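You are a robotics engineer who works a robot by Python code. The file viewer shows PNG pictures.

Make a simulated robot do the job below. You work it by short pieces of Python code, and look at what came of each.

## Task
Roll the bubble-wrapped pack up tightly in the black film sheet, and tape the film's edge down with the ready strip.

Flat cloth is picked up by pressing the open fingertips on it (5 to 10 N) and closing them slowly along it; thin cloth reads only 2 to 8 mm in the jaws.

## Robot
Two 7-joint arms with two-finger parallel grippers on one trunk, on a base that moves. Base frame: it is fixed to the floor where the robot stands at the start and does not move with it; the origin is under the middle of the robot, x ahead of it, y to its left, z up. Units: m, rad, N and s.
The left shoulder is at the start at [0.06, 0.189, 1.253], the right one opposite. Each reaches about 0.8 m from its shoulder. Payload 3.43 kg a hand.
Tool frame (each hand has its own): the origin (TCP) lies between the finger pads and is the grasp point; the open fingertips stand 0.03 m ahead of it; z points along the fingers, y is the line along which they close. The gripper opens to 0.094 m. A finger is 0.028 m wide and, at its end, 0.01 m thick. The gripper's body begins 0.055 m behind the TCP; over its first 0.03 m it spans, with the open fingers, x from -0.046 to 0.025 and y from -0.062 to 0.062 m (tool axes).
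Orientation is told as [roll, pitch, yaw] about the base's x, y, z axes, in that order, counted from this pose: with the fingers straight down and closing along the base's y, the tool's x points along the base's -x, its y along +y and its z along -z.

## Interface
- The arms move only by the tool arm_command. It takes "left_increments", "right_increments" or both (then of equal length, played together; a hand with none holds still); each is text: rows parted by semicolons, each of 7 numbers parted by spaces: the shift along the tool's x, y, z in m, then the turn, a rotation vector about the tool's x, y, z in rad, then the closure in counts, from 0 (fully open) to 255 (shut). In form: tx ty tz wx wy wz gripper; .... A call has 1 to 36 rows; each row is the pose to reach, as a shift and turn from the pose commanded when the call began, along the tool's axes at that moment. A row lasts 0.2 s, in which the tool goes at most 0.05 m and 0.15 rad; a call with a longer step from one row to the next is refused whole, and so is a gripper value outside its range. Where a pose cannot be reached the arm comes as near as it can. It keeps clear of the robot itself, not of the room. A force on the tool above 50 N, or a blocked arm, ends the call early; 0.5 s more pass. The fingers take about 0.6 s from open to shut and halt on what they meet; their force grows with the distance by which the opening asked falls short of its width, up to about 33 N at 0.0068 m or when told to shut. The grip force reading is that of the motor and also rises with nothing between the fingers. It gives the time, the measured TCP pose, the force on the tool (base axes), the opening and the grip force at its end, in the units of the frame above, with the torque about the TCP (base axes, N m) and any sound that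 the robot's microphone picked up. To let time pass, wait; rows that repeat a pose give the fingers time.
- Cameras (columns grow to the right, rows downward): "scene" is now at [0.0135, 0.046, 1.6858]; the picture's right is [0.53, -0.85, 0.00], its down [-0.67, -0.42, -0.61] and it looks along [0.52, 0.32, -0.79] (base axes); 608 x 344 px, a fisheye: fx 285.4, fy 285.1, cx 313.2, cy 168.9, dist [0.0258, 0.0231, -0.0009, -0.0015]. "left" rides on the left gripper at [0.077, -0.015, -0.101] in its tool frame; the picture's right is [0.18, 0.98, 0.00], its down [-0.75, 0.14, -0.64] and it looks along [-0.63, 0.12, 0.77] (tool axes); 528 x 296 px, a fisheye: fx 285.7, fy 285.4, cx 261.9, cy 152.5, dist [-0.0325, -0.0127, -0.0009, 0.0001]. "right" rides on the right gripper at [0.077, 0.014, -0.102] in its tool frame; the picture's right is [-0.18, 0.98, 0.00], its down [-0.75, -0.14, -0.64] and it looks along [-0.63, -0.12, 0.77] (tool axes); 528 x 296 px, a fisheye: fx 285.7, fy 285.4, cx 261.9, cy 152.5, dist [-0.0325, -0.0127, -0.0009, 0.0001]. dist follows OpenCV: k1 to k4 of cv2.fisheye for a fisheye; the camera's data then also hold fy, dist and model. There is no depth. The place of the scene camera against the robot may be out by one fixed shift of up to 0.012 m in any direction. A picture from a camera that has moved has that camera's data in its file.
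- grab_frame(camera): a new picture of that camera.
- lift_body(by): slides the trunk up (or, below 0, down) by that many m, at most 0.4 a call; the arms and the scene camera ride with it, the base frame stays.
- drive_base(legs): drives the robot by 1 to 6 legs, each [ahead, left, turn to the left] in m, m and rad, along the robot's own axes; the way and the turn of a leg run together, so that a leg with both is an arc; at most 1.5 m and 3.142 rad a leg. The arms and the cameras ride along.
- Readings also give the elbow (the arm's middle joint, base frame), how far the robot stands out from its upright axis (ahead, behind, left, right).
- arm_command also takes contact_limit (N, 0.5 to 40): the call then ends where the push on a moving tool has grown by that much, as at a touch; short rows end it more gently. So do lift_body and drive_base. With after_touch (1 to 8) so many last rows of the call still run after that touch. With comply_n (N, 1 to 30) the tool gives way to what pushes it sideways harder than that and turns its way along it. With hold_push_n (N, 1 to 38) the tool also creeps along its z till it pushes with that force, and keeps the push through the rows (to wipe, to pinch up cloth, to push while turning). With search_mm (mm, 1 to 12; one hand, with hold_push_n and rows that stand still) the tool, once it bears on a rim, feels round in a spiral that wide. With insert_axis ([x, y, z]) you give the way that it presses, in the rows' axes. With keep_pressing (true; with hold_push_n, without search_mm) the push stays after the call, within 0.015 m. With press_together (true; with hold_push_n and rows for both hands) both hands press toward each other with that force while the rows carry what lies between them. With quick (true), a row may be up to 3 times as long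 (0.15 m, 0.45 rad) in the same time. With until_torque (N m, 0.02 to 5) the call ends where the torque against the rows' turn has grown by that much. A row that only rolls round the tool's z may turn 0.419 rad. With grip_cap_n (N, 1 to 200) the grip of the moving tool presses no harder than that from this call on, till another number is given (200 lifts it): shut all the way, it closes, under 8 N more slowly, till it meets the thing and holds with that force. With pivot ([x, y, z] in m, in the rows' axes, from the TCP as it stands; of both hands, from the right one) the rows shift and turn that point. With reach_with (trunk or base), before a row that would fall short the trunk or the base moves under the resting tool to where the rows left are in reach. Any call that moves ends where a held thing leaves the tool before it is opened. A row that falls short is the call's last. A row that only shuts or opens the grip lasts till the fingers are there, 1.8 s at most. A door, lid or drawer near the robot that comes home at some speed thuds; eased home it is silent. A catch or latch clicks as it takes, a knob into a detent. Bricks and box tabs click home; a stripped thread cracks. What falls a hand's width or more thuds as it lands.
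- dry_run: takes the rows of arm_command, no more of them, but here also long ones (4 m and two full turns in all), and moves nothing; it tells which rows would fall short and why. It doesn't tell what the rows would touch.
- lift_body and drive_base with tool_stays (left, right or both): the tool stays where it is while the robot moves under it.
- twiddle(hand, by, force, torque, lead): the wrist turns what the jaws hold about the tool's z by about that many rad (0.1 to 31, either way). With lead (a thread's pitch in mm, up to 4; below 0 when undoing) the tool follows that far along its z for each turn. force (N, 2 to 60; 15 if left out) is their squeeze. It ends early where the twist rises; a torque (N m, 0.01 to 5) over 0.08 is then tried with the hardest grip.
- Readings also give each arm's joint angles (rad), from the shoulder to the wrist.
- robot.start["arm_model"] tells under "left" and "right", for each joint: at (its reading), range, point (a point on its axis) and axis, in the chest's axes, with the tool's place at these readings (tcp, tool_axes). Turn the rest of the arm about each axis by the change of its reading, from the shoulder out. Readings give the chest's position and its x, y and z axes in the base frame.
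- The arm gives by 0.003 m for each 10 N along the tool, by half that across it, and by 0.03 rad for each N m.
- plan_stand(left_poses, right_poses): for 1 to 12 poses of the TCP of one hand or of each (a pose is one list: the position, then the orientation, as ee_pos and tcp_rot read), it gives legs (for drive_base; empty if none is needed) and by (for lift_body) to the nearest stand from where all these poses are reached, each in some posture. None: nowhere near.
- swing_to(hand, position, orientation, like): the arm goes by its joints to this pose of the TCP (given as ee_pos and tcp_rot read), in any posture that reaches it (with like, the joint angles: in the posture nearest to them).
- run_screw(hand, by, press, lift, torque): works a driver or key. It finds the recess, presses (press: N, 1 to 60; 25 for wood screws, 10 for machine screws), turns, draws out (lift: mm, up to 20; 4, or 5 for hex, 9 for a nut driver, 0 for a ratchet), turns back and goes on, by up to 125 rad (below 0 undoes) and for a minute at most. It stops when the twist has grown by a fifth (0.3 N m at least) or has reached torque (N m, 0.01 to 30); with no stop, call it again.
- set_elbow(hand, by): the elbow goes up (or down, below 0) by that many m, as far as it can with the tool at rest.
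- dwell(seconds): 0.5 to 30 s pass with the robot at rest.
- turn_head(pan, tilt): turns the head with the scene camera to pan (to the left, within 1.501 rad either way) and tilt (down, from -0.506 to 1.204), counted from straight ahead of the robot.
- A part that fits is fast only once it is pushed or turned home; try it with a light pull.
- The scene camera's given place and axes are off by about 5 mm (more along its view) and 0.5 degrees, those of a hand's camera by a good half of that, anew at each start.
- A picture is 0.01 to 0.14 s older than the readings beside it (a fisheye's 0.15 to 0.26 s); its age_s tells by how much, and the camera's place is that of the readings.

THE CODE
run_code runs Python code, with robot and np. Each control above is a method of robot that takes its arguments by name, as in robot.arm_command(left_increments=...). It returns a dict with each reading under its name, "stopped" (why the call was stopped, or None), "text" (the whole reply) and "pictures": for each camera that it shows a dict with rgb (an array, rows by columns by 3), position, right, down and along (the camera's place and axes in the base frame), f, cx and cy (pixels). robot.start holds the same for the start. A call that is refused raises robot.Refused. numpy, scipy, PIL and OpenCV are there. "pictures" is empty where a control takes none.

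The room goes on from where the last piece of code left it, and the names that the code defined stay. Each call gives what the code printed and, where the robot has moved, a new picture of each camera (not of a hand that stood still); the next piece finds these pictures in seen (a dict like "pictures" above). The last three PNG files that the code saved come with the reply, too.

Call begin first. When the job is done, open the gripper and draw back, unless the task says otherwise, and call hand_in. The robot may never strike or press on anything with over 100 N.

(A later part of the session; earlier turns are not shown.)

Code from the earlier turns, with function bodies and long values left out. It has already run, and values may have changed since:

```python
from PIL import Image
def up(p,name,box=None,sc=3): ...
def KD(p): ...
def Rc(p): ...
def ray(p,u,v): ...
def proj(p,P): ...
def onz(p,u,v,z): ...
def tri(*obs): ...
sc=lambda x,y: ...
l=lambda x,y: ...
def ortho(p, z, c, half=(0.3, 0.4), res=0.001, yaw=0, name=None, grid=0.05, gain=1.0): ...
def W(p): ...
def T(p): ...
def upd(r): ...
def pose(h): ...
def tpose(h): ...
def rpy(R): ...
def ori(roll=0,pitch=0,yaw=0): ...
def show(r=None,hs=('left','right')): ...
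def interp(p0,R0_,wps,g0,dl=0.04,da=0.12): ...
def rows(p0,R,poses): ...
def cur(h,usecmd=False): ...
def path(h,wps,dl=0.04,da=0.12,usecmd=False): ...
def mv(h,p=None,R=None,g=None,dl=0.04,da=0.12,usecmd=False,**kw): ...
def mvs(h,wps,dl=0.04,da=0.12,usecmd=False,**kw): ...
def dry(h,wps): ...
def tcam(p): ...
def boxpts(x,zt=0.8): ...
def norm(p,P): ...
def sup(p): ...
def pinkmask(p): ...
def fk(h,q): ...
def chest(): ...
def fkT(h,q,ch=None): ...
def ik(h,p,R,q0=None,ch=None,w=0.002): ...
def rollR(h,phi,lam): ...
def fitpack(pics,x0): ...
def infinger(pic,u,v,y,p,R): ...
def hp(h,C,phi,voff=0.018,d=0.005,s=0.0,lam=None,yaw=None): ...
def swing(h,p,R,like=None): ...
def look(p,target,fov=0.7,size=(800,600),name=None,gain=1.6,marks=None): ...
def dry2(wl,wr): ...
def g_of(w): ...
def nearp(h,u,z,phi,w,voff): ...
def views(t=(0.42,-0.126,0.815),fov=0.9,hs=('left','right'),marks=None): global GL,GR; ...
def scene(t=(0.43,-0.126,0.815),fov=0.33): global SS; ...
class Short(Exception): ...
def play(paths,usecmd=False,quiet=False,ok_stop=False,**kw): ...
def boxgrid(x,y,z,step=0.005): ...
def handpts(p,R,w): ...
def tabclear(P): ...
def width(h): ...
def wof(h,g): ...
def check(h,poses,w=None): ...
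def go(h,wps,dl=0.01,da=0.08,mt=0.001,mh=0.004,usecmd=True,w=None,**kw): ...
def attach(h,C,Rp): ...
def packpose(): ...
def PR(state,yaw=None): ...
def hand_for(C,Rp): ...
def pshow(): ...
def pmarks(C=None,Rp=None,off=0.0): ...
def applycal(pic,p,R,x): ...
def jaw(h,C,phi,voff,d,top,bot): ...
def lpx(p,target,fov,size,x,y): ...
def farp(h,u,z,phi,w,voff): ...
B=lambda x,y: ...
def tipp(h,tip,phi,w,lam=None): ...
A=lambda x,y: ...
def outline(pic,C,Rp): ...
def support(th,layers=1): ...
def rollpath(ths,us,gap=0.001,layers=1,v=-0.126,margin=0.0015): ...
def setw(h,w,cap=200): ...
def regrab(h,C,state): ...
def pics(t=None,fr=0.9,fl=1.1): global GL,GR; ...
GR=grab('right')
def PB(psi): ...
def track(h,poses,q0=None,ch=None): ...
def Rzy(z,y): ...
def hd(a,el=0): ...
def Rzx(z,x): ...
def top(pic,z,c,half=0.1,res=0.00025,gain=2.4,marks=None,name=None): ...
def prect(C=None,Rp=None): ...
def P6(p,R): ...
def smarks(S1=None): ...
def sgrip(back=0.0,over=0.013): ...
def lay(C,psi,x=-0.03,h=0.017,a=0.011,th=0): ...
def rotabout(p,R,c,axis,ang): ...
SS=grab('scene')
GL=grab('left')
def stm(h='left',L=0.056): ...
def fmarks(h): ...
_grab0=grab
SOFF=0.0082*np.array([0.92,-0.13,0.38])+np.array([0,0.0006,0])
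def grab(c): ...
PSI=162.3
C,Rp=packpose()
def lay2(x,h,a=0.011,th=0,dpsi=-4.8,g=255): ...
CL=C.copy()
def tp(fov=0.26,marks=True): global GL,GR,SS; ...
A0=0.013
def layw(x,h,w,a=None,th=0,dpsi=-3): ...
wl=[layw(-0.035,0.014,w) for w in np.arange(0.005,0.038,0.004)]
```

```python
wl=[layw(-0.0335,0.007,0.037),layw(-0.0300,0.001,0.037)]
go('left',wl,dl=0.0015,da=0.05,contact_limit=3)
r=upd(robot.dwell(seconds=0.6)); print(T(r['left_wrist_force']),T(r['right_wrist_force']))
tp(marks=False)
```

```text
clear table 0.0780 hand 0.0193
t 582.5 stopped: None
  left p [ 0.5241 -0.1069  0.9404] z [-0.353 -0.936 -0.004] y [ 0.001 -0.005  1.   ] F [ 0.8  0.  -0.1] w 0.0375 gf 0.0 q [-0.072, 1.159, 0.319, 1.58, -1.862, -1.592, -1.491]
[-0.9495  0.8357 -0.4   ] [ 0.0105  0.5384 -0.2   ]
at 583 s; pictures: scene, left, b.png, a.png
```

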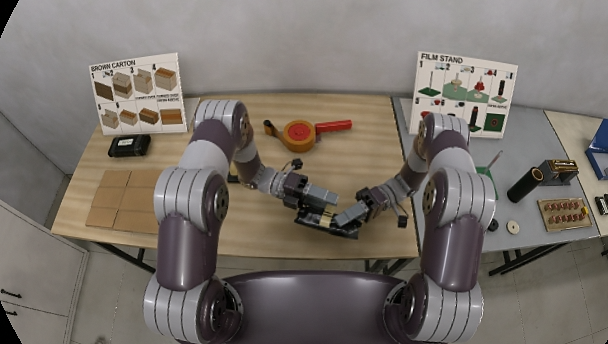

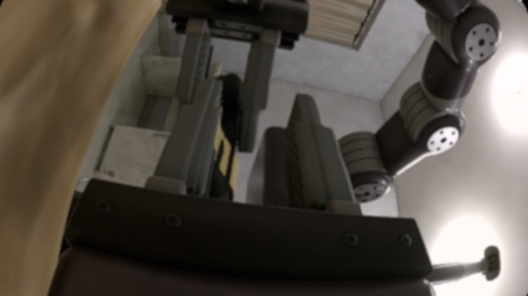

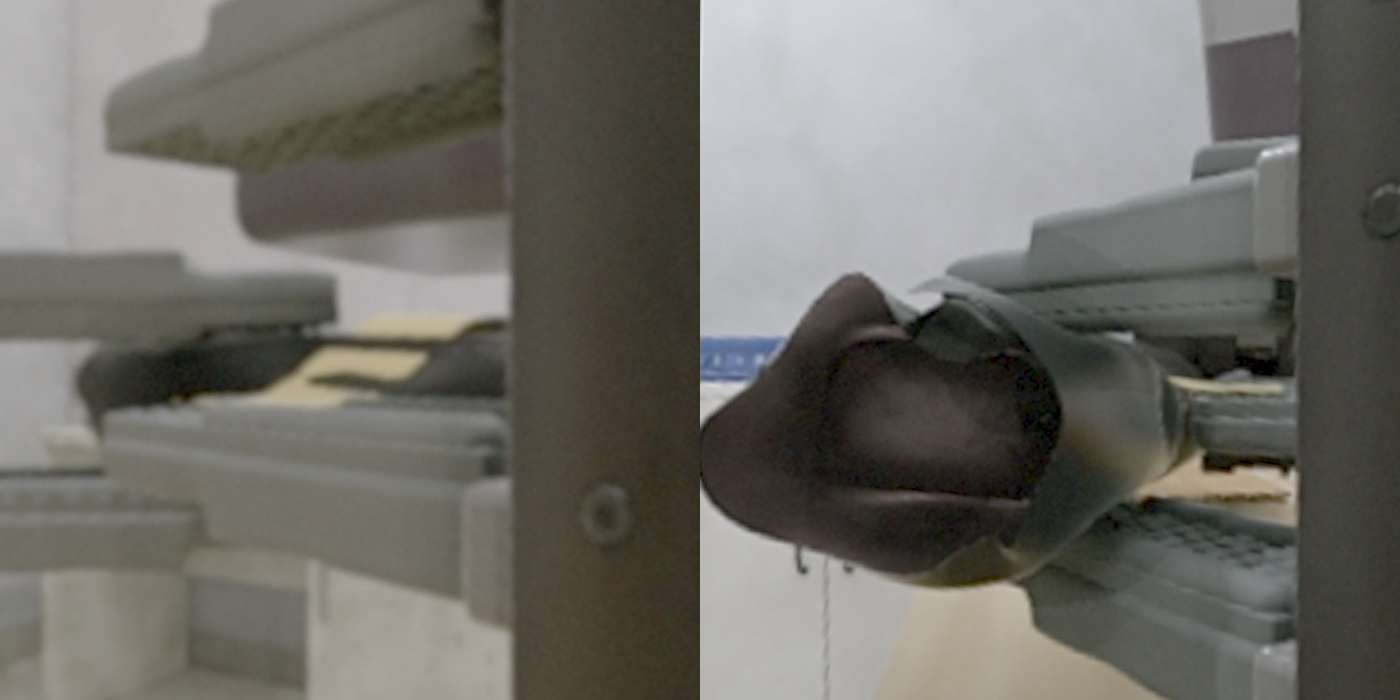

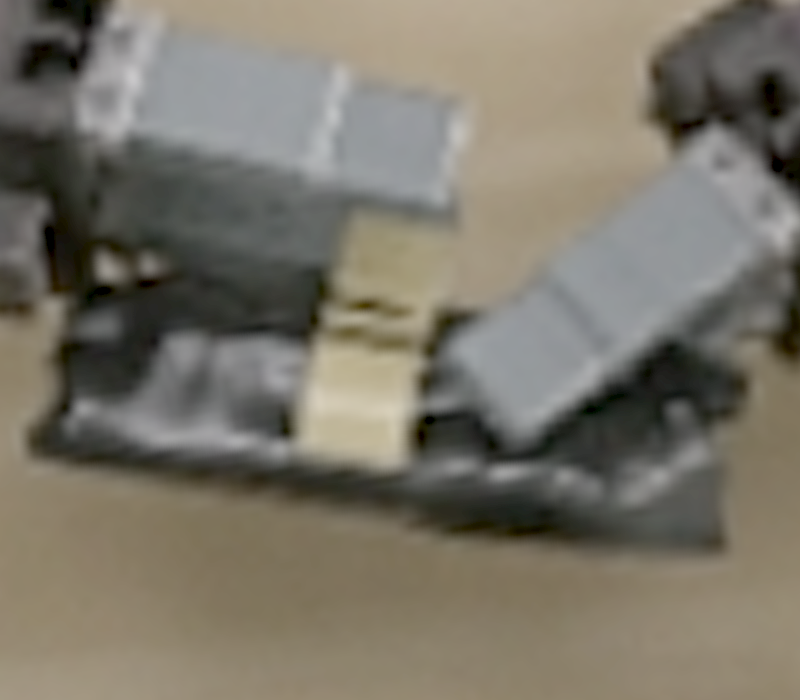

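```python
for hh in (-0.003,-0.007):
    go('left',[layw(-0.031,hh,0.037)],dl=0.001,da=0.05,contact_limit=3,quiet=True)
    r=upd(robot.dwell(seconds=1.0)); print(hh,T(r['left_wrist_force']).round(2),T(r['right_wrist_force']).round(2),r['right_gripper_width'])
tp(marks=False)
```

```text
clear table 0.0740 hand 0.0192
-0.003 [-0.49  0.64 -0.1 ] [ 0.12 -1.25 -2.4 ] 0.0304
clear table 0.0700 hand 0.0192
-0.007 [-0.24  0.21  0.5 ] [ 0.51  0.44 -0.3 ] 0.0304
at 588 s; pictures: scene, left, b.png, a.png
```

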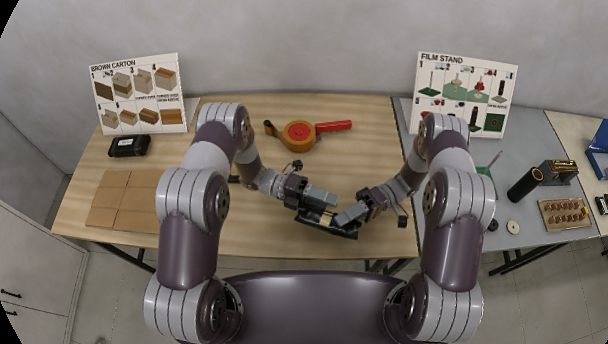

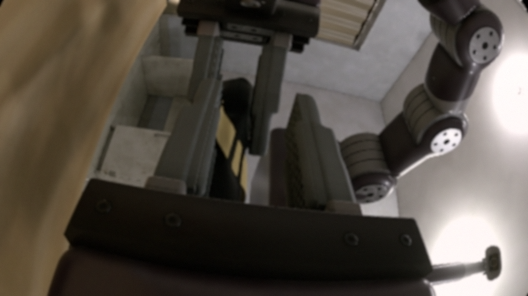

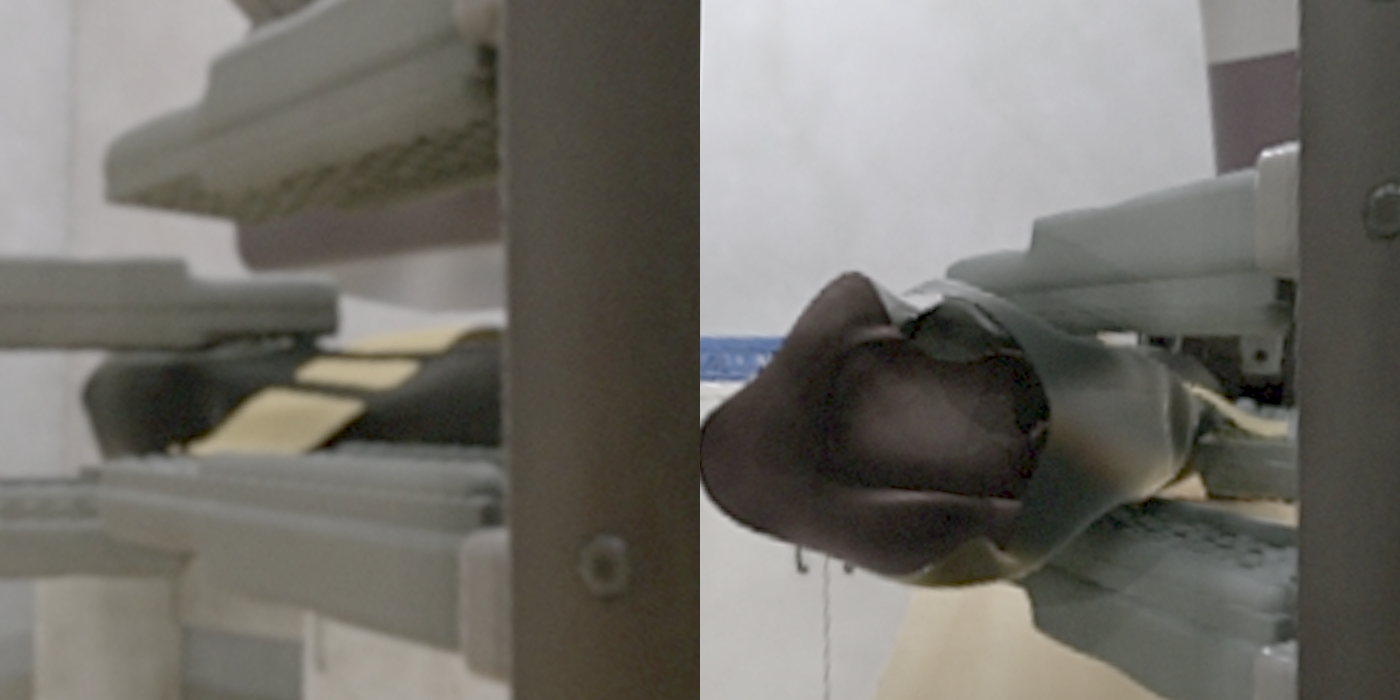

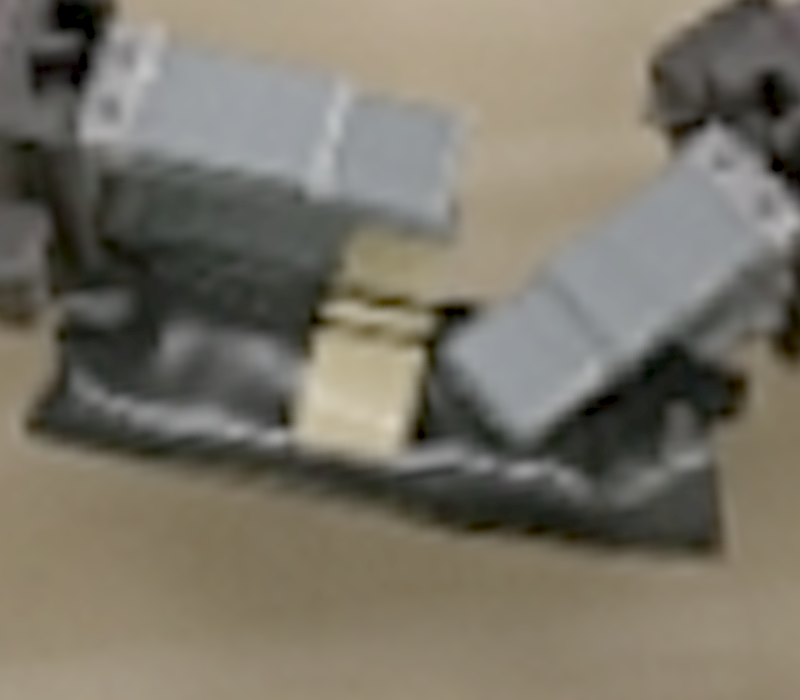

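```python
wl=[layw(-0.031,-0.007,0.041),layw(-0.031,-0.008,0.045,th=5),layw(-0.031,-0.009,0.049,th=10),layw(-0.030,-0.011,0.053,th=15),layw(-0.029,-0.013,0.057,th=20),layw(-0.029,-0.016,0.057,th=25)]
dry('left',wl)
go('left',wl,dl=0.003,da=0.05,contact_limit=3)
r=upd(robot.dwell(seconds=0.6)); print(T(r['left_wrist_force']).round(2),T(r['right_wrist_force']).round(2),r['right_gripper_width'])
tp(marks=False)
```

```text
every row is in reach
clear table 0.0607 hand 0.0119
t 590.1 stopped: None
  left p [ 0.5107 -0.1025  0.9372] z [-0.352 -0.936  0.   ] y [-0.394  0.148  0.907] F [ 0.3 -0.9 -0.3] w 0.0573 gf 0.1 q [-0.063, 1.129, 0.393, 1.571, -1.871, -1.585, -1.963]
[-0.76 -0.77  0.7 ] [ 0.16 -0.39 -0.7 ] 0.0304
at 591 s; pictures: scene, left, b.png, a.png
```

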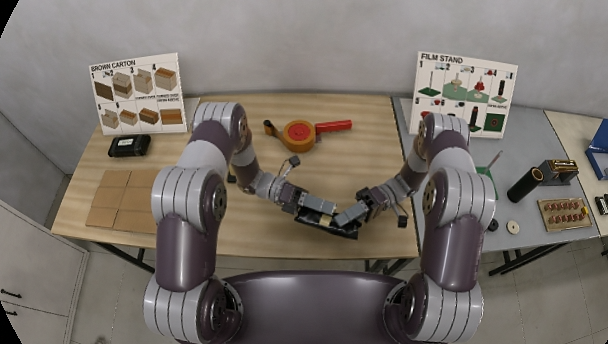

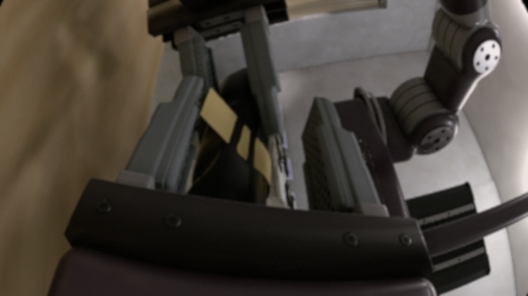

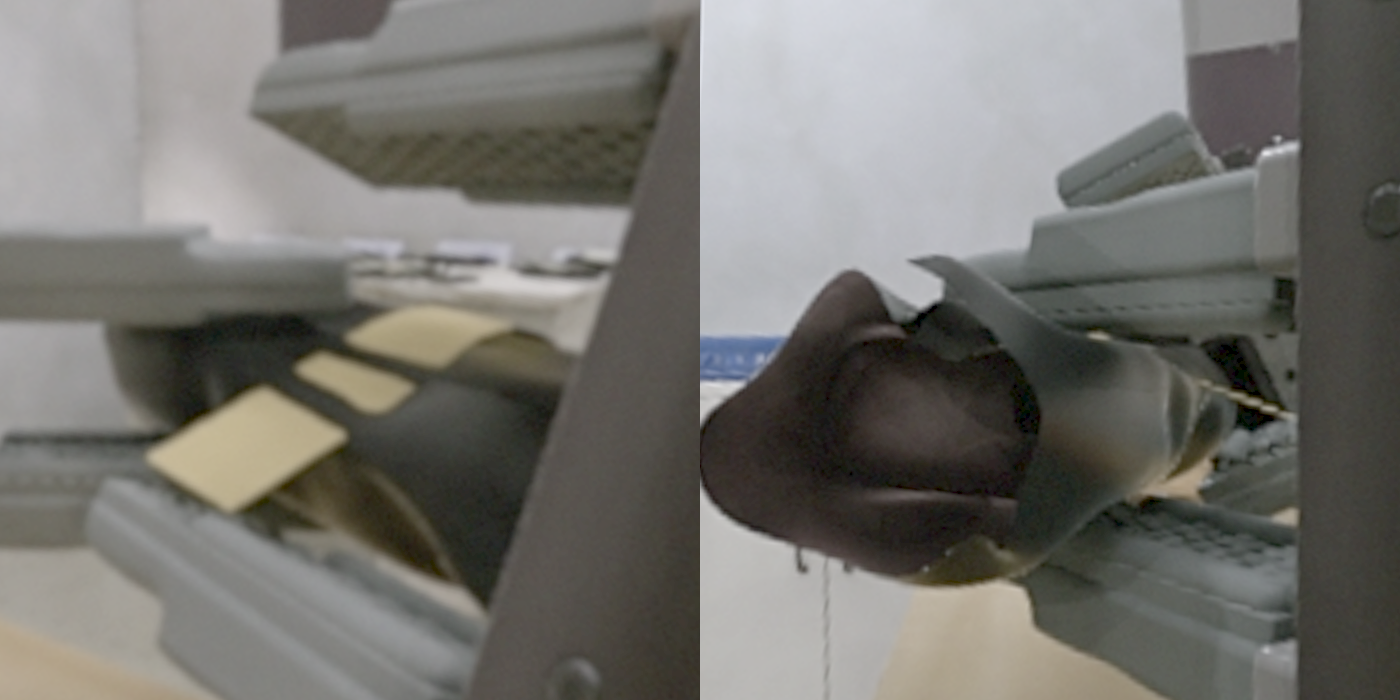

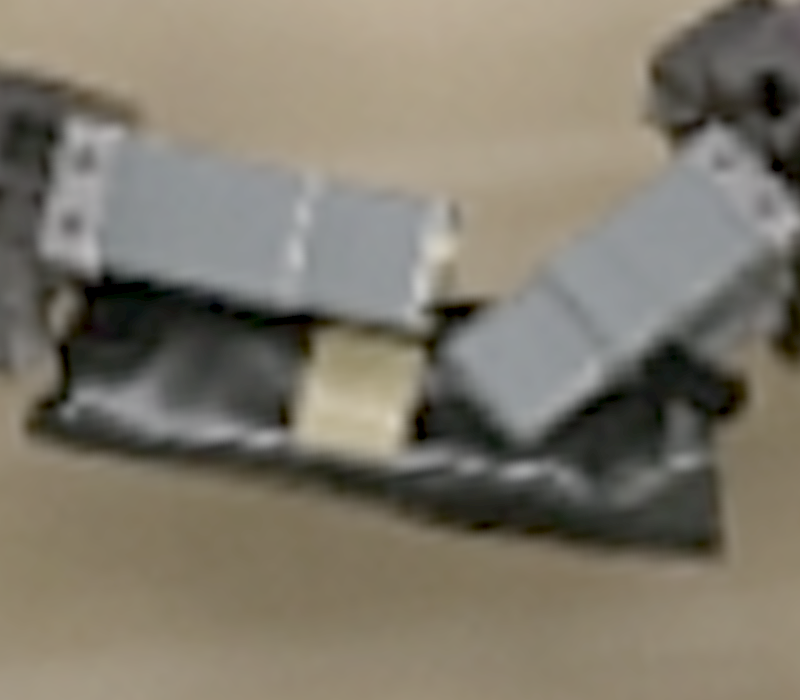

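```python
wl=[layw(-0.033,-0.020,0.060,th=25),layw(-0.042,-0.020,0.060,a=0.05,th=22),layw(-0.07,-0.005,0.060,a=0.055,th=15),layw(-0.07,0.05,0.060,a=0.055,th=30)]
dry('left',wl)
go('left',wl,dl=0.006,da=0.06,contact_limit=4)
C,Rp=packpose(); ex=Rp[:,0]; ea=Rp[:,1]; UP=np.array([0,0,1.])
def above(lam,a,d,s=0.0,w=0.07,roll=1):
    """left hand from above, closing along the wrap direction; fingertips d below the roll's axis"""
    l=np.radians(lam); z=-np.cos(l)*UP-np.sin(l)*ea; R=Rzy(z,roll*ex)
    tip=C+a*ea+s*ex-d*UP
    return tip-0.03*z,R,(255 if w==0 else g_of(w))
p0,R0_=tpose('left')
for lam in (50,30,15):
    w_=above(lam,0.013,-0.06); Q,e=track('left',interp(p0,R0_,[w_],0,0.03,0.15)); print(lam,round(e,4),Q[-1].round(2),w_[1][:,0].round(2))
    w_=above(lam,0.013,-0.06,roll=-1); Q,e=track('left',interp(p0,R0_,[w_],0,0.03,0.15)); print(lam,'-',round(e,4),Q[-1].round(2),w_[1][:,0].round(2))
tp(marks=False)
```

```text
every row is in reach
clear table 0.0580 hand 0.0106
t 596.7 stopped: None
  left p [ 0.5585 -0.0731  1.0055] z [-0.349 -0.937 -0.008] y [-0.474  0.17   0.864] F [ 0.   0.  -0.2] w 0.0602 gf 0.1 q [0.019, 0.986, 0.328, 1.567, -1.943, -1.66, -1.859]
50 0.0 [-0.15  0.37  0.53  1.99 -1.92 -0.94 -2.84] [-0.2  -0.61  0.77]
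50 - 0.0 [-0.15  0.58  0.17  2.21 -1.88 -0.92  0.22] [ 0.2   0.61 -0.77]
30 0.0 [-0.36  0.24  0.44  2.07 -2.12 -0.63 -2.44] [-0.26 -0.83  0.5 ]
30 - 0.0 [-0.36  0.48  0.01  2.32 -2.04 -0.6   0.6 ] [ 0.26  0.83 -0.5 ]
15 0.0 [-0.54  0.25  0.33  2.1  -2.55 -0.47 -1.87] [-0.29 -0.92  0.26]
15 - 0.0001 [-0.54  0.5  -0.13  2.36 -2.5  -0.43  1.21] [ 0.29  0.92 -0.26]
at 597 s; pictures: scene, left, b.png, a.png
```

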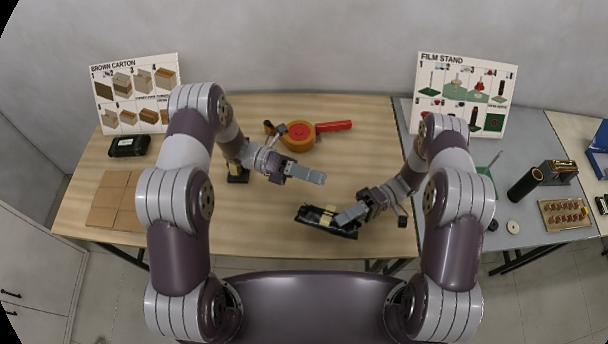

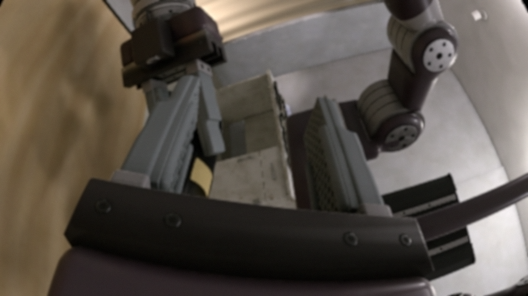

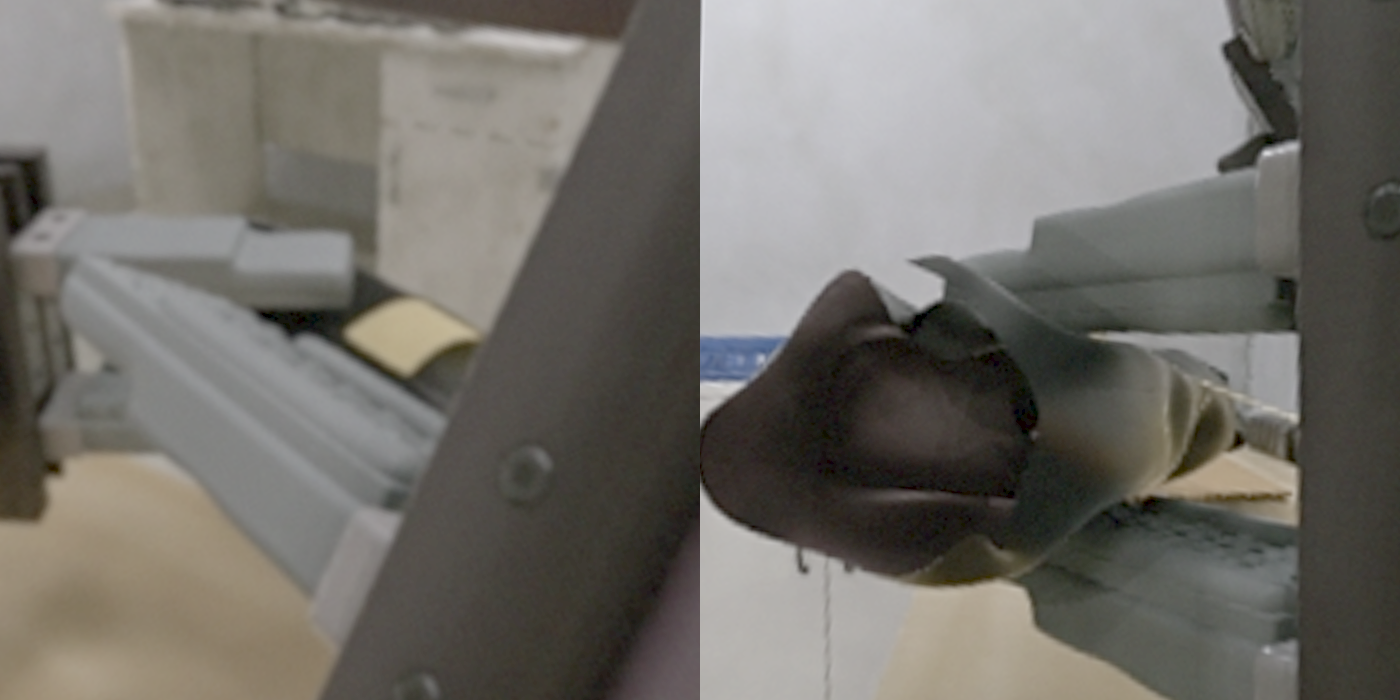

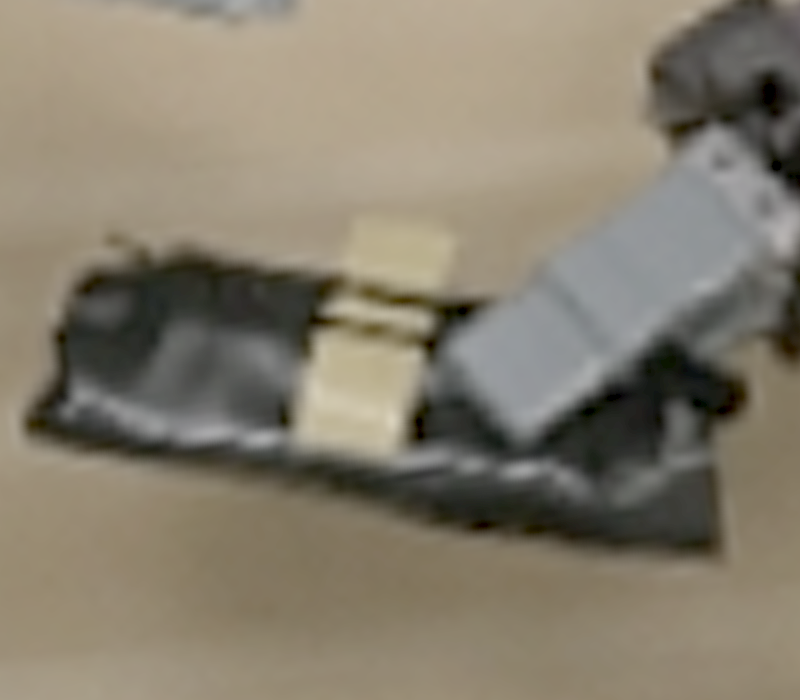

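```python
wl=[above(55,0.0,-0.05,s=0.0,w=0.09)]
dry('left',wl); go('left',wl,dl=0.015,da=0.1)
GL=grab('left'); C,Rp=packpose()
top(GL,C[2]+0.012,C,half=0.095,res=0.0002,gain=2.2,marks=prect(),name='a.png')
```

```text
every row is in reach
clear table 0.1279 hand 0.0340
t 599.5 stopped: None
  left p [ 0.4801 -0.098   0.9886] z [-0.245 -0.779 -0.578] y [-0.953  0.302 -0.002] F [-0.5  0.  -0.2] w 0.0904 gf 0.1 q [-0.162, 0.459, 0.571, 1.95, -1.826, -0.988, -2.953]
at 600 s; pictures: scene, left, a.png
```

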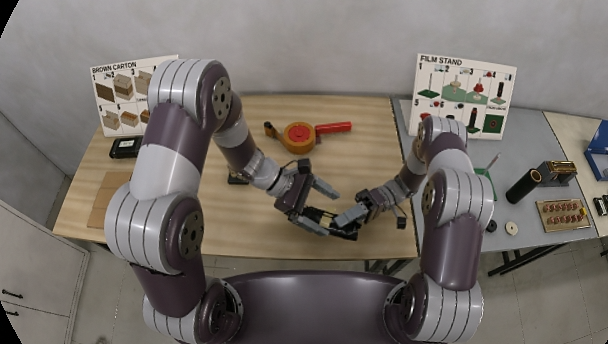

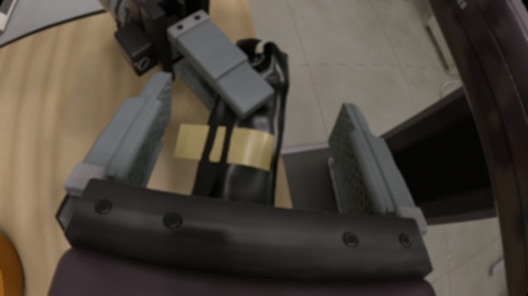

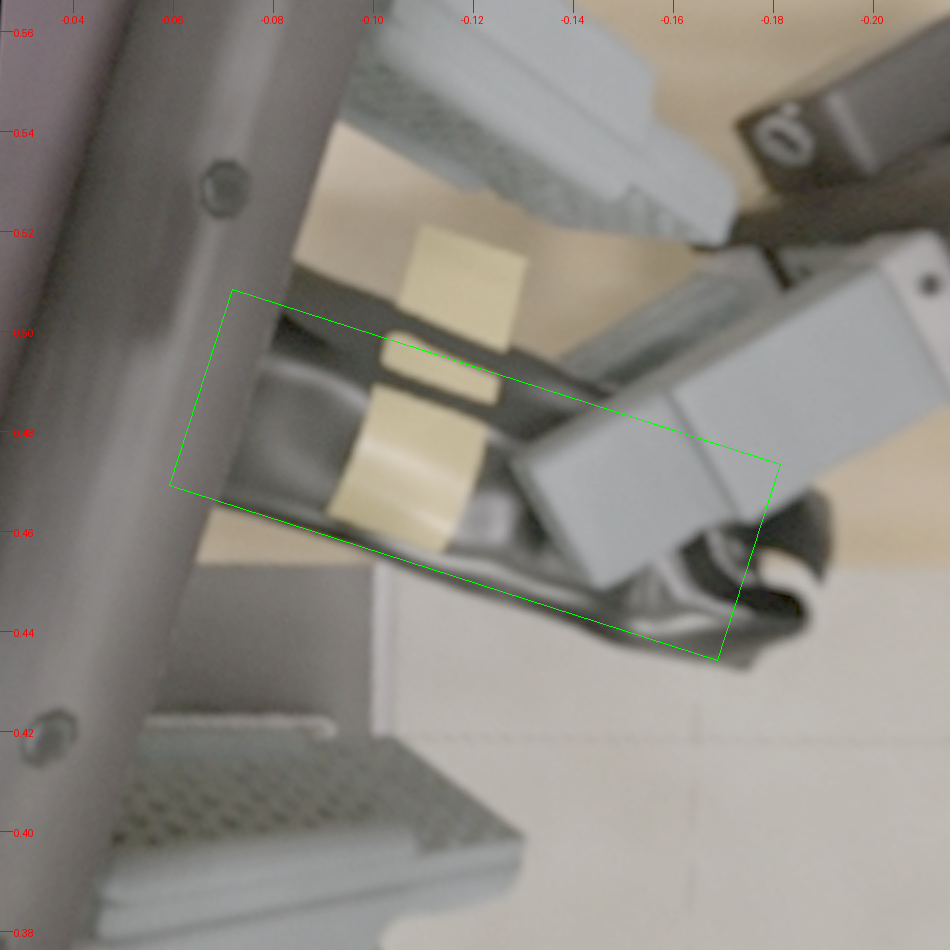

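```python
attach('right',C-0.0015*Rp[:,0],PB(162.3))
p,R=cur('left',True)
go('left',[([0.52,0.03,1.02],Rzy(hd(-90,-25),[-0.8,0,0.6]),g_of(0.06))],dl=0.02,da=0.1)
wr=[hand_for([0.49,-0.11,0.91],PB(122))]
dry('right',wr); go('right',wr,dl=0.004,da=0.03)
C,Rp=packpose(); ex=Rp[:,0]; ea=Rp[:,1]
def side(x,a,w=0.05,lam=10,h=0.0):
    """left hand level from the F side, closing vertically; fingertips' centre at (x,a)"""
    l=np.radians(lam); z=-np.cos(l)*ex-np.sin(l)*ea; R=Rzy(z,-Rp[:,2])
    return C+x*ex+a*ea-h*Rp[:,2]-0.03*z,R,(255 if w==0 else g_of(w))
wl=[side(0.07,0.03,0.06,h=0.03),side(0.04,0.021,0.05)]
Q,e=track('left',path('left',wl,0.02,0.1)); print(e,Q[-1]); dry('left',wl)
go('left',wl,dl=0.015,da=0.1)
tp()
```

```text
clear table 0.1611 hand 0.0405
t 602.4 stopped: None
  left p [0.5201 0.0281 1.0191] z [-0.003 -0.906 -0.422] y [-0.828 -0.234  0.509] F [0.5 0.1 0.1] w 0.0602 gf 0.1 q [0.342, 0.52, 0.482, 1.984, -1.983, -1.192, -2.389]
every row is in reach
clear table 0.0478 hand 0.1372
t 607.5 stopped: None
  right p [ 0.4694 -0.1444  0.9112] z [0.154 0.988 0.001] y [ 0.003 -0.002  1.   ] F [-0.5  0.2 -1.1] w 0.0305 gf 9.4 q [0.368, 1.107, 0.698, 1.714, -1.766, -1.494, 1.203]
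3.4133834298975895e-06 [ 0.2566  1.1626  0.7042  1.8314 -1.4656 -1.6395 -2.1213]
every row is in reach
clear table 0.0484 hand 0.0441
t 611.0 stopped: None
  left p [ 0.4752 -0.0394  0.9114] z [ 0.378 -0.926  0.   ] y [0.002 0.001 1.   ] F [-0.2  0.2  0.1] w 0.0501 gf 0.1 q [0.244, 1.141, 0.735, 1.824, -1.452, -1.646, -2.124]
at 611 s; pictures: scene, right, left, b.png, a.png
```

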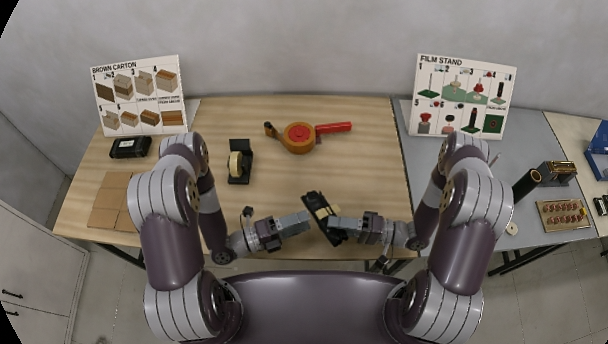

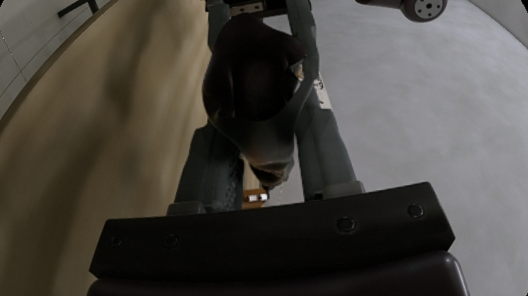

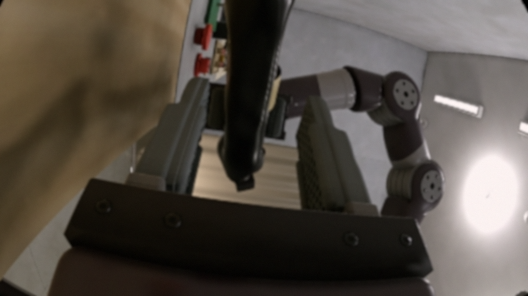

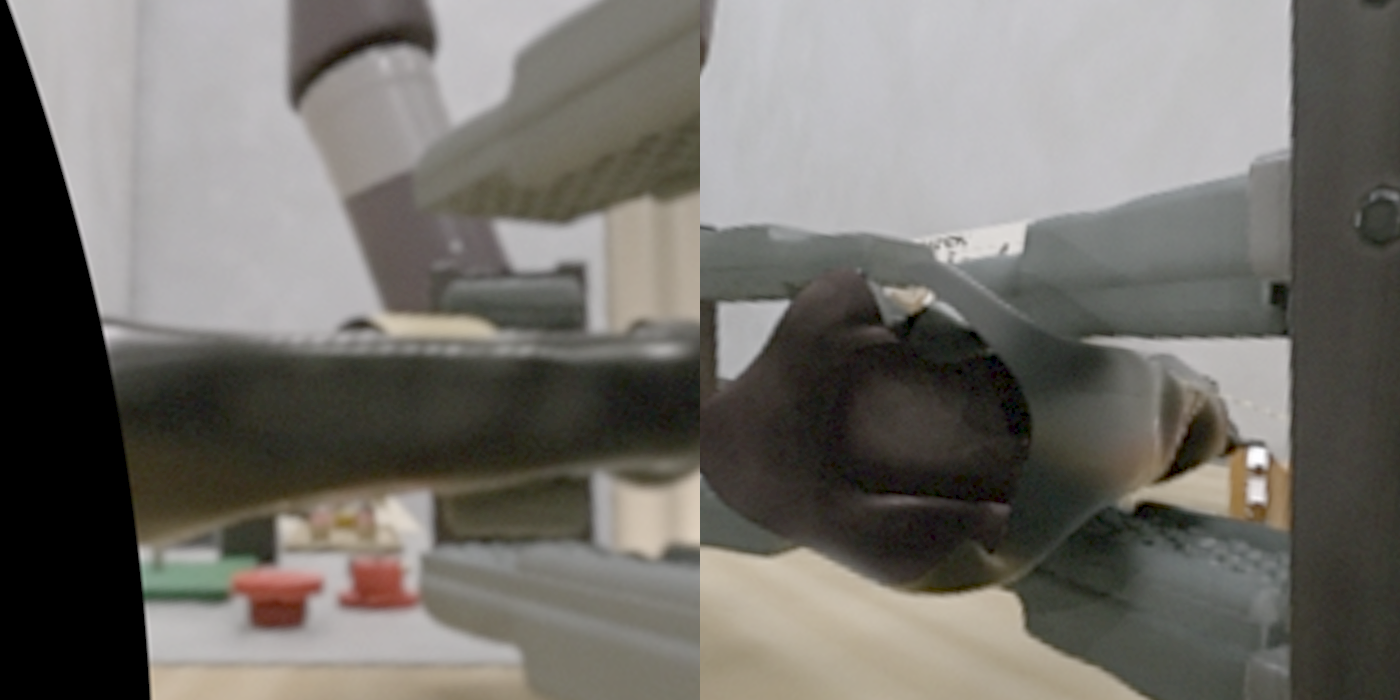

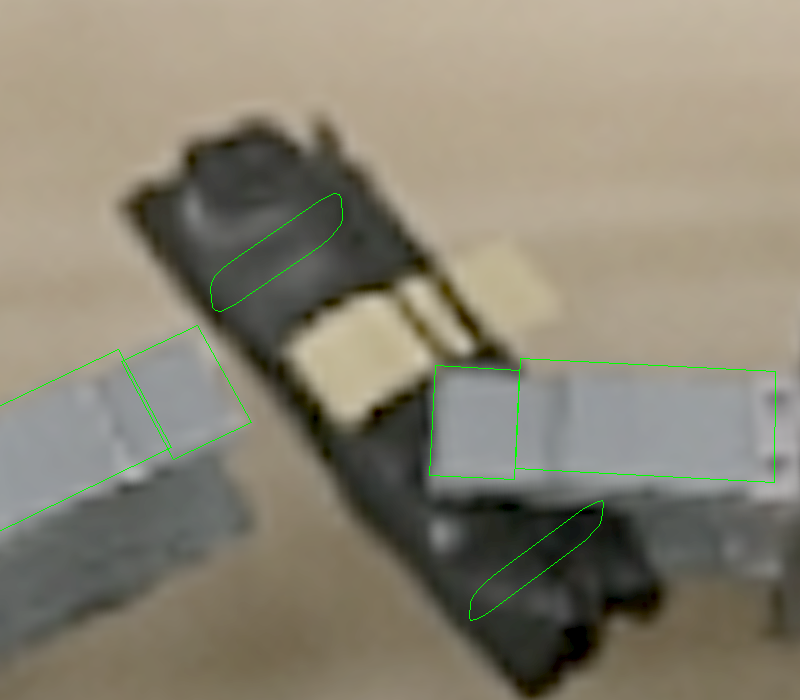

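```python
wl=[side(-0.021,0.0125,0.05,h=-0.0005)]
go('left',wl,dl=0.006,da=0.1,mh=0.003,contact_limit=3)
setw('left',0.038)
mv('left',None,None,255,usecmd=True,grip_cap_n=10,quiet=True); mv('left',None,None,255,usecmd=True)
r=upd(robot.dwell(seconds=1.0)); show()
tp(marks=False)
```

```text
clear table 0.0480 hand 0.0063
t 614.0 stopped: None
  left p [ 0.5004 -0.0931  0.9107] z [ 0.378 -0.926 -0.002] y [ 0.003 -0.001  1.   ] F [ 0.9  0.1 -0.3] w 0.0501 gf 0.1 q [-0.073, 1.136, 0.7, 1.792, -1.161, -1.778, -2.014]
left width 0.0383
t 615.9 stopped: None
  left p [ 0.5003 -0.0933  0.9103] z [ 0.379 -0.925  0.004] y [0.001 0.005 1.   ] F [-0.4  0.8 -0.2] w 0.0308 gf 8.8 q [-0.073, 1.14, 0.702, 1.789, -1.162, -1.784, -2.012]
  >> left_mean force: [-0.37, 0.1, -0.1]
  >> right_mean force: [0.37, 0.5, -0.42]
t 617.1 stopped: None
  left p [ 0.5002 -0.0935  0.9104] z [ 0.377 -0.926  0.004] y [0.001 0.005 1.   ] F [1.1 0.6 0.9] w 0.0308 gf 8.4 q [-0.075, 1.14, 0.702, 1.789, -1.162, -1.784, -2.012]
  right p [ 0.4694 -0.1449  0.9113] z [0.154 0.988 0.001] y [ 0.003 -0.002  1.   ] F [-0.3 -0.7 -1.3] w 0.0303 gf 9.7 q [0.368, 1.107, 0.698, 1.716, -1.766, -1.494, 1.201]
  >> left_mean force: [0.0, 0.41, 0.04]
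  >> right_mean force: [-0.03, -0.39, -0.76]
at 617 s; pictures: scene, left, b.png, a.png
```

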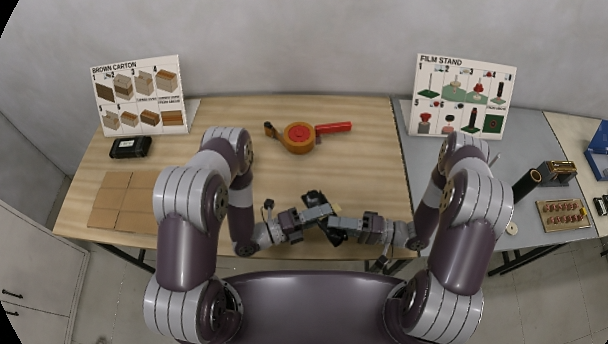

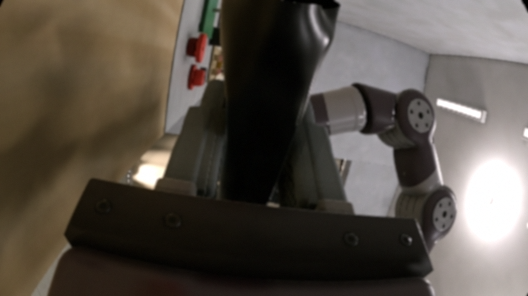

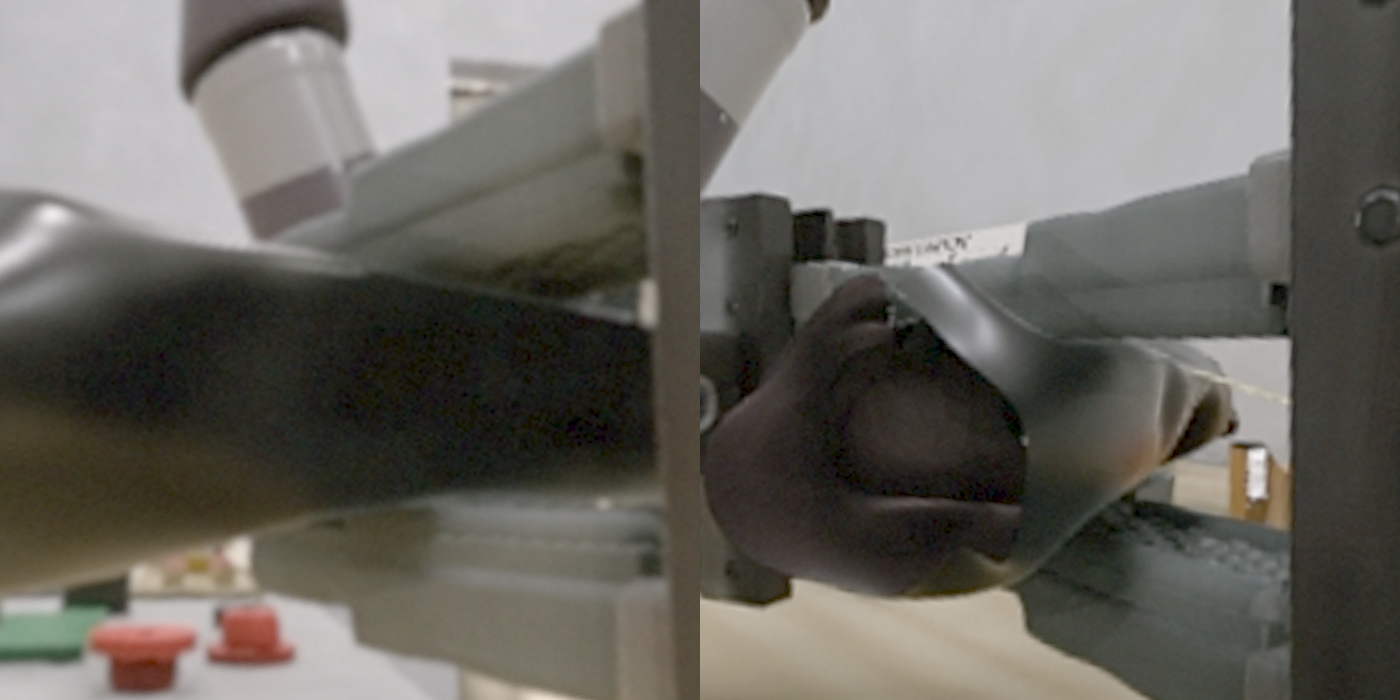

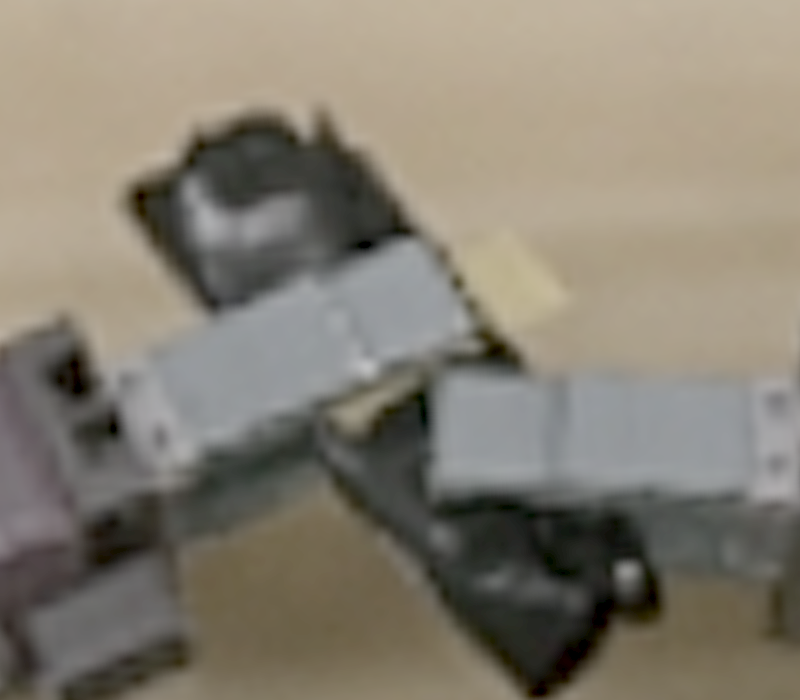

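```python
setw('left',0.046)
go('left',[side(0.045,0.024,0.046)],dl=0.008,da=0.1,mh=0.003)
tp(marks=False)
p0,R0_=tpose('left')
for lam in (40,25,15):
  for roll in (1,-1):
    w_=above(lam,0.015,-0.05,roll=roll); Q,e=track('left',interp(p0,R0_,[side(0.05,0.03,0.05,h=0.06),w_,above(lam,0.013,0.008,roll=roll)],0,0.03,0.15)); print(lam,roll,round(e,4),Q[-1].round(2),Q.min(0).round(2),Q.max(0).round(2))
```

```text
left width 0.0458
clear table 0.0481 hand 0.0067
t 619.8 stopped: None
  left p [ 0.4752 -0.0329  0.9123] z [ 0.38  -0.925  0.004] y [0.003 0.006 1.   ] F [-0.5 -0.1  0.6] w 0.0458 gf 0.0 q [0.274, 1.155, 0.709, 1.84, -1.48, -1.632, -2.128]
40 1 0.0 [-0.32  0.79  0.41  1.5  -2.53 -1.03 -2.75] [-0.32  0.66  0.37  1.5  -2.56 -1.62 -2.75] [ 0.33  1.05  0.7   2.03 -1.51 -1.03 -2.09]
40 -1 0.0 [-0.32  0.99 -0.    1.76 -2.51 -0.99  0.36] [-0.32  0.62 -0.04  1.76 -2.55 -1.62 -2.11] [ 0.33  1.05  0.7   2.25 -1.4  -0.8   0.43]
25 1 0.0 [-0.42  0.63  0.43  1.67 -2.59 -0.74 -2.63] [-0.42  0.51  0.37  1.67 -2.66 -1.62 -2.63] [ 0.33  1.05  0.7   2.03 -1.51 -0.74 -2.09]
25 -1 0.0 [-0.42  0.88 -0.04  1.96 -2.56 -0.69  0.46] [-0.42  0.53 -0.1   1.93 -2.64 -1.62 -2.11] [ 0.33  1.05  0.7   2.33 -1.26 -0.59  0.56]
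15 1 0.0 [-0.51  0.55  0.44  1.77 -2.7  -0.56 -2.48] [-0.51  0.43  0.36  1.74 -2.78 -1.62 -2.48] [ 0.33  1.05  0.7   2.03 -1.51 -0.56 -2.09]
15 -1 0.0001 [-0.51  0.83 -0.08  2.08 -2.65 -0.5   0.61] [-0.51  0.48 -0.14  1.93 -2.75 -1.62 -2.11] [ 0.33  1.05  0.7   2.38 -1.12 -0.42  0.73]
at 620 s; pictures: scene, left, b.png, a.png
```

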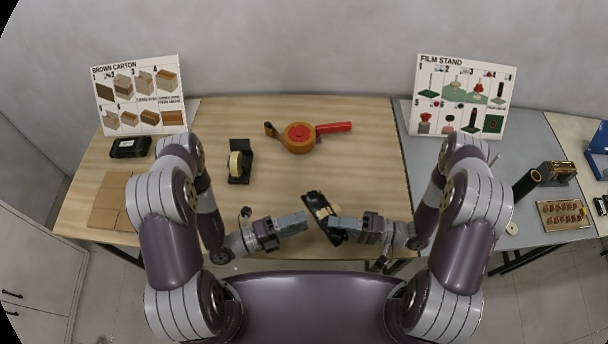

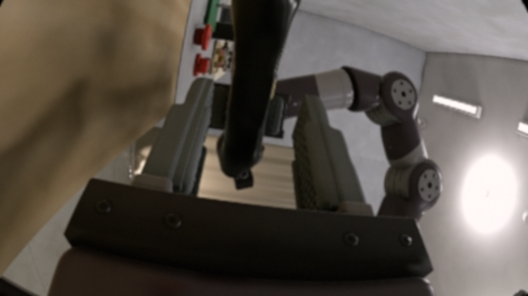

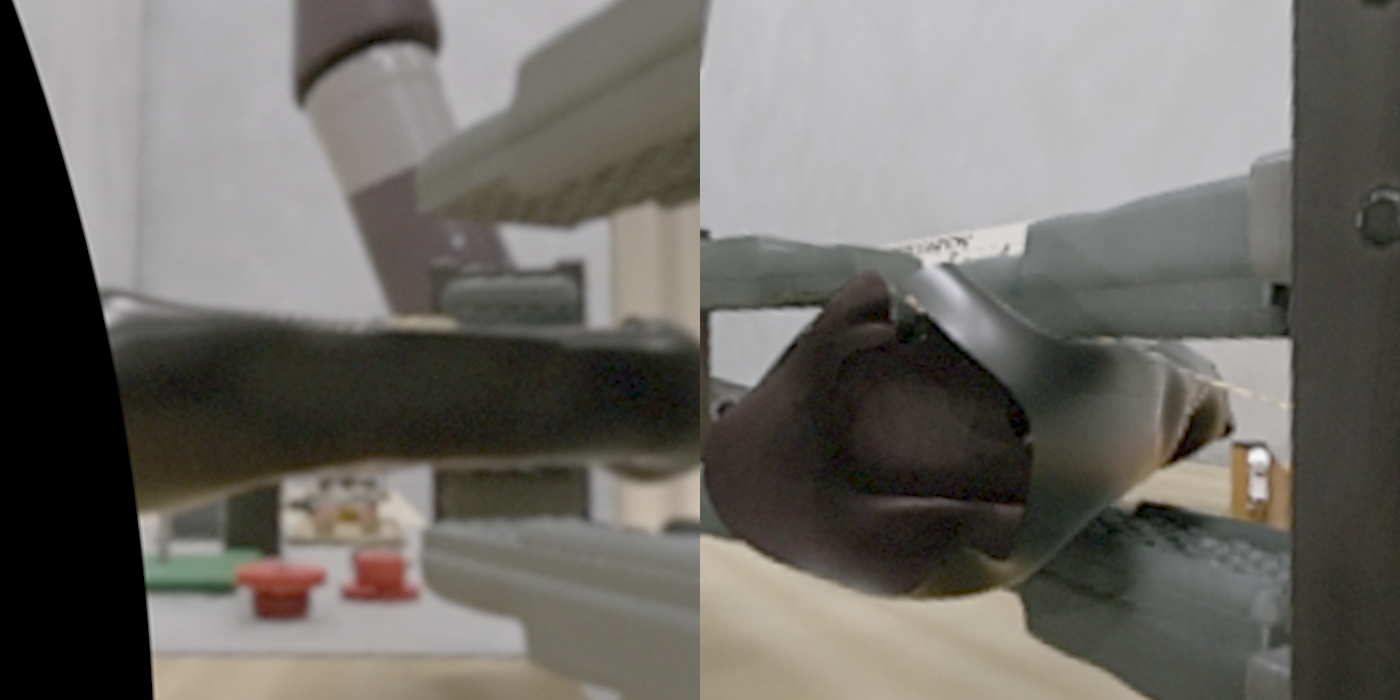

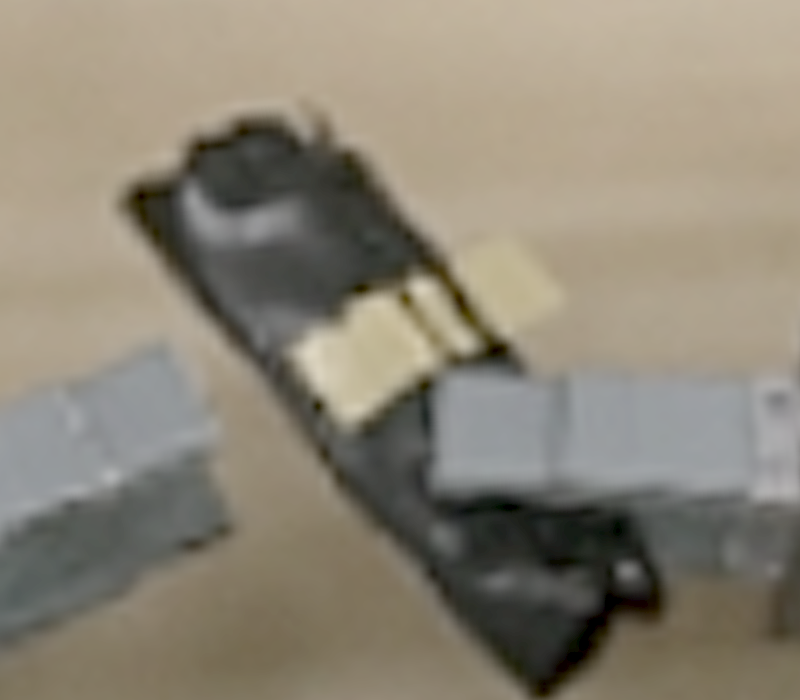

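```python
wl=[side(0.05,0.03,0.058,h=0.06),above(20,0.020,-0.045,s=-0.001,w=0.058)]
dry('left',wl); go('left',wl,dl=0.015,da=0.1)
GL=grab('left'); top(GL,C[2]+0.008,C,half=0.08,res=0.0002,gain=2.2,marks=prect(),name='c.png')
wl=[above(20,0.012,-0.022,s=-0.001,w=0.058),above(20,0.009,0.0,s=-0.001,w=0.058)]
go('left',wl,dl=0.003,da=0.1,contact_limit=4)
tp(marks=False)
```

```text
every row is in reach
clear table 0.0604 hand 0.0322
t 627.6 stopped: None
  left p [ 0.5159 -0.095   0.9842] z [-0.289 -0.179 -0.94 ] y [-0.528  0.849  0.001] F [ 0.4 -0.1  1.2] w 0.0579 gf 0.0 q [-0.456, 0.452, 0.422, 1.73, -2.714, -0.771, -2.477]
clear table 0.1060 hand 0.0182
t 631.3 stopped: None
  left p [ 0.5066 -0.1008  0.9389] z [-0.29  -0.181 -0.94 ] y [-0.53   0.848  0.001] F [ 0.   0.9 -0.1] w 0.0579 gf 0.1 q [-0.482, 0.534, 0.48, 1.7, -2.648, -0.67, -2.532]
at 631 s; pictures: scene, left, c.png, b.png, a.png
```

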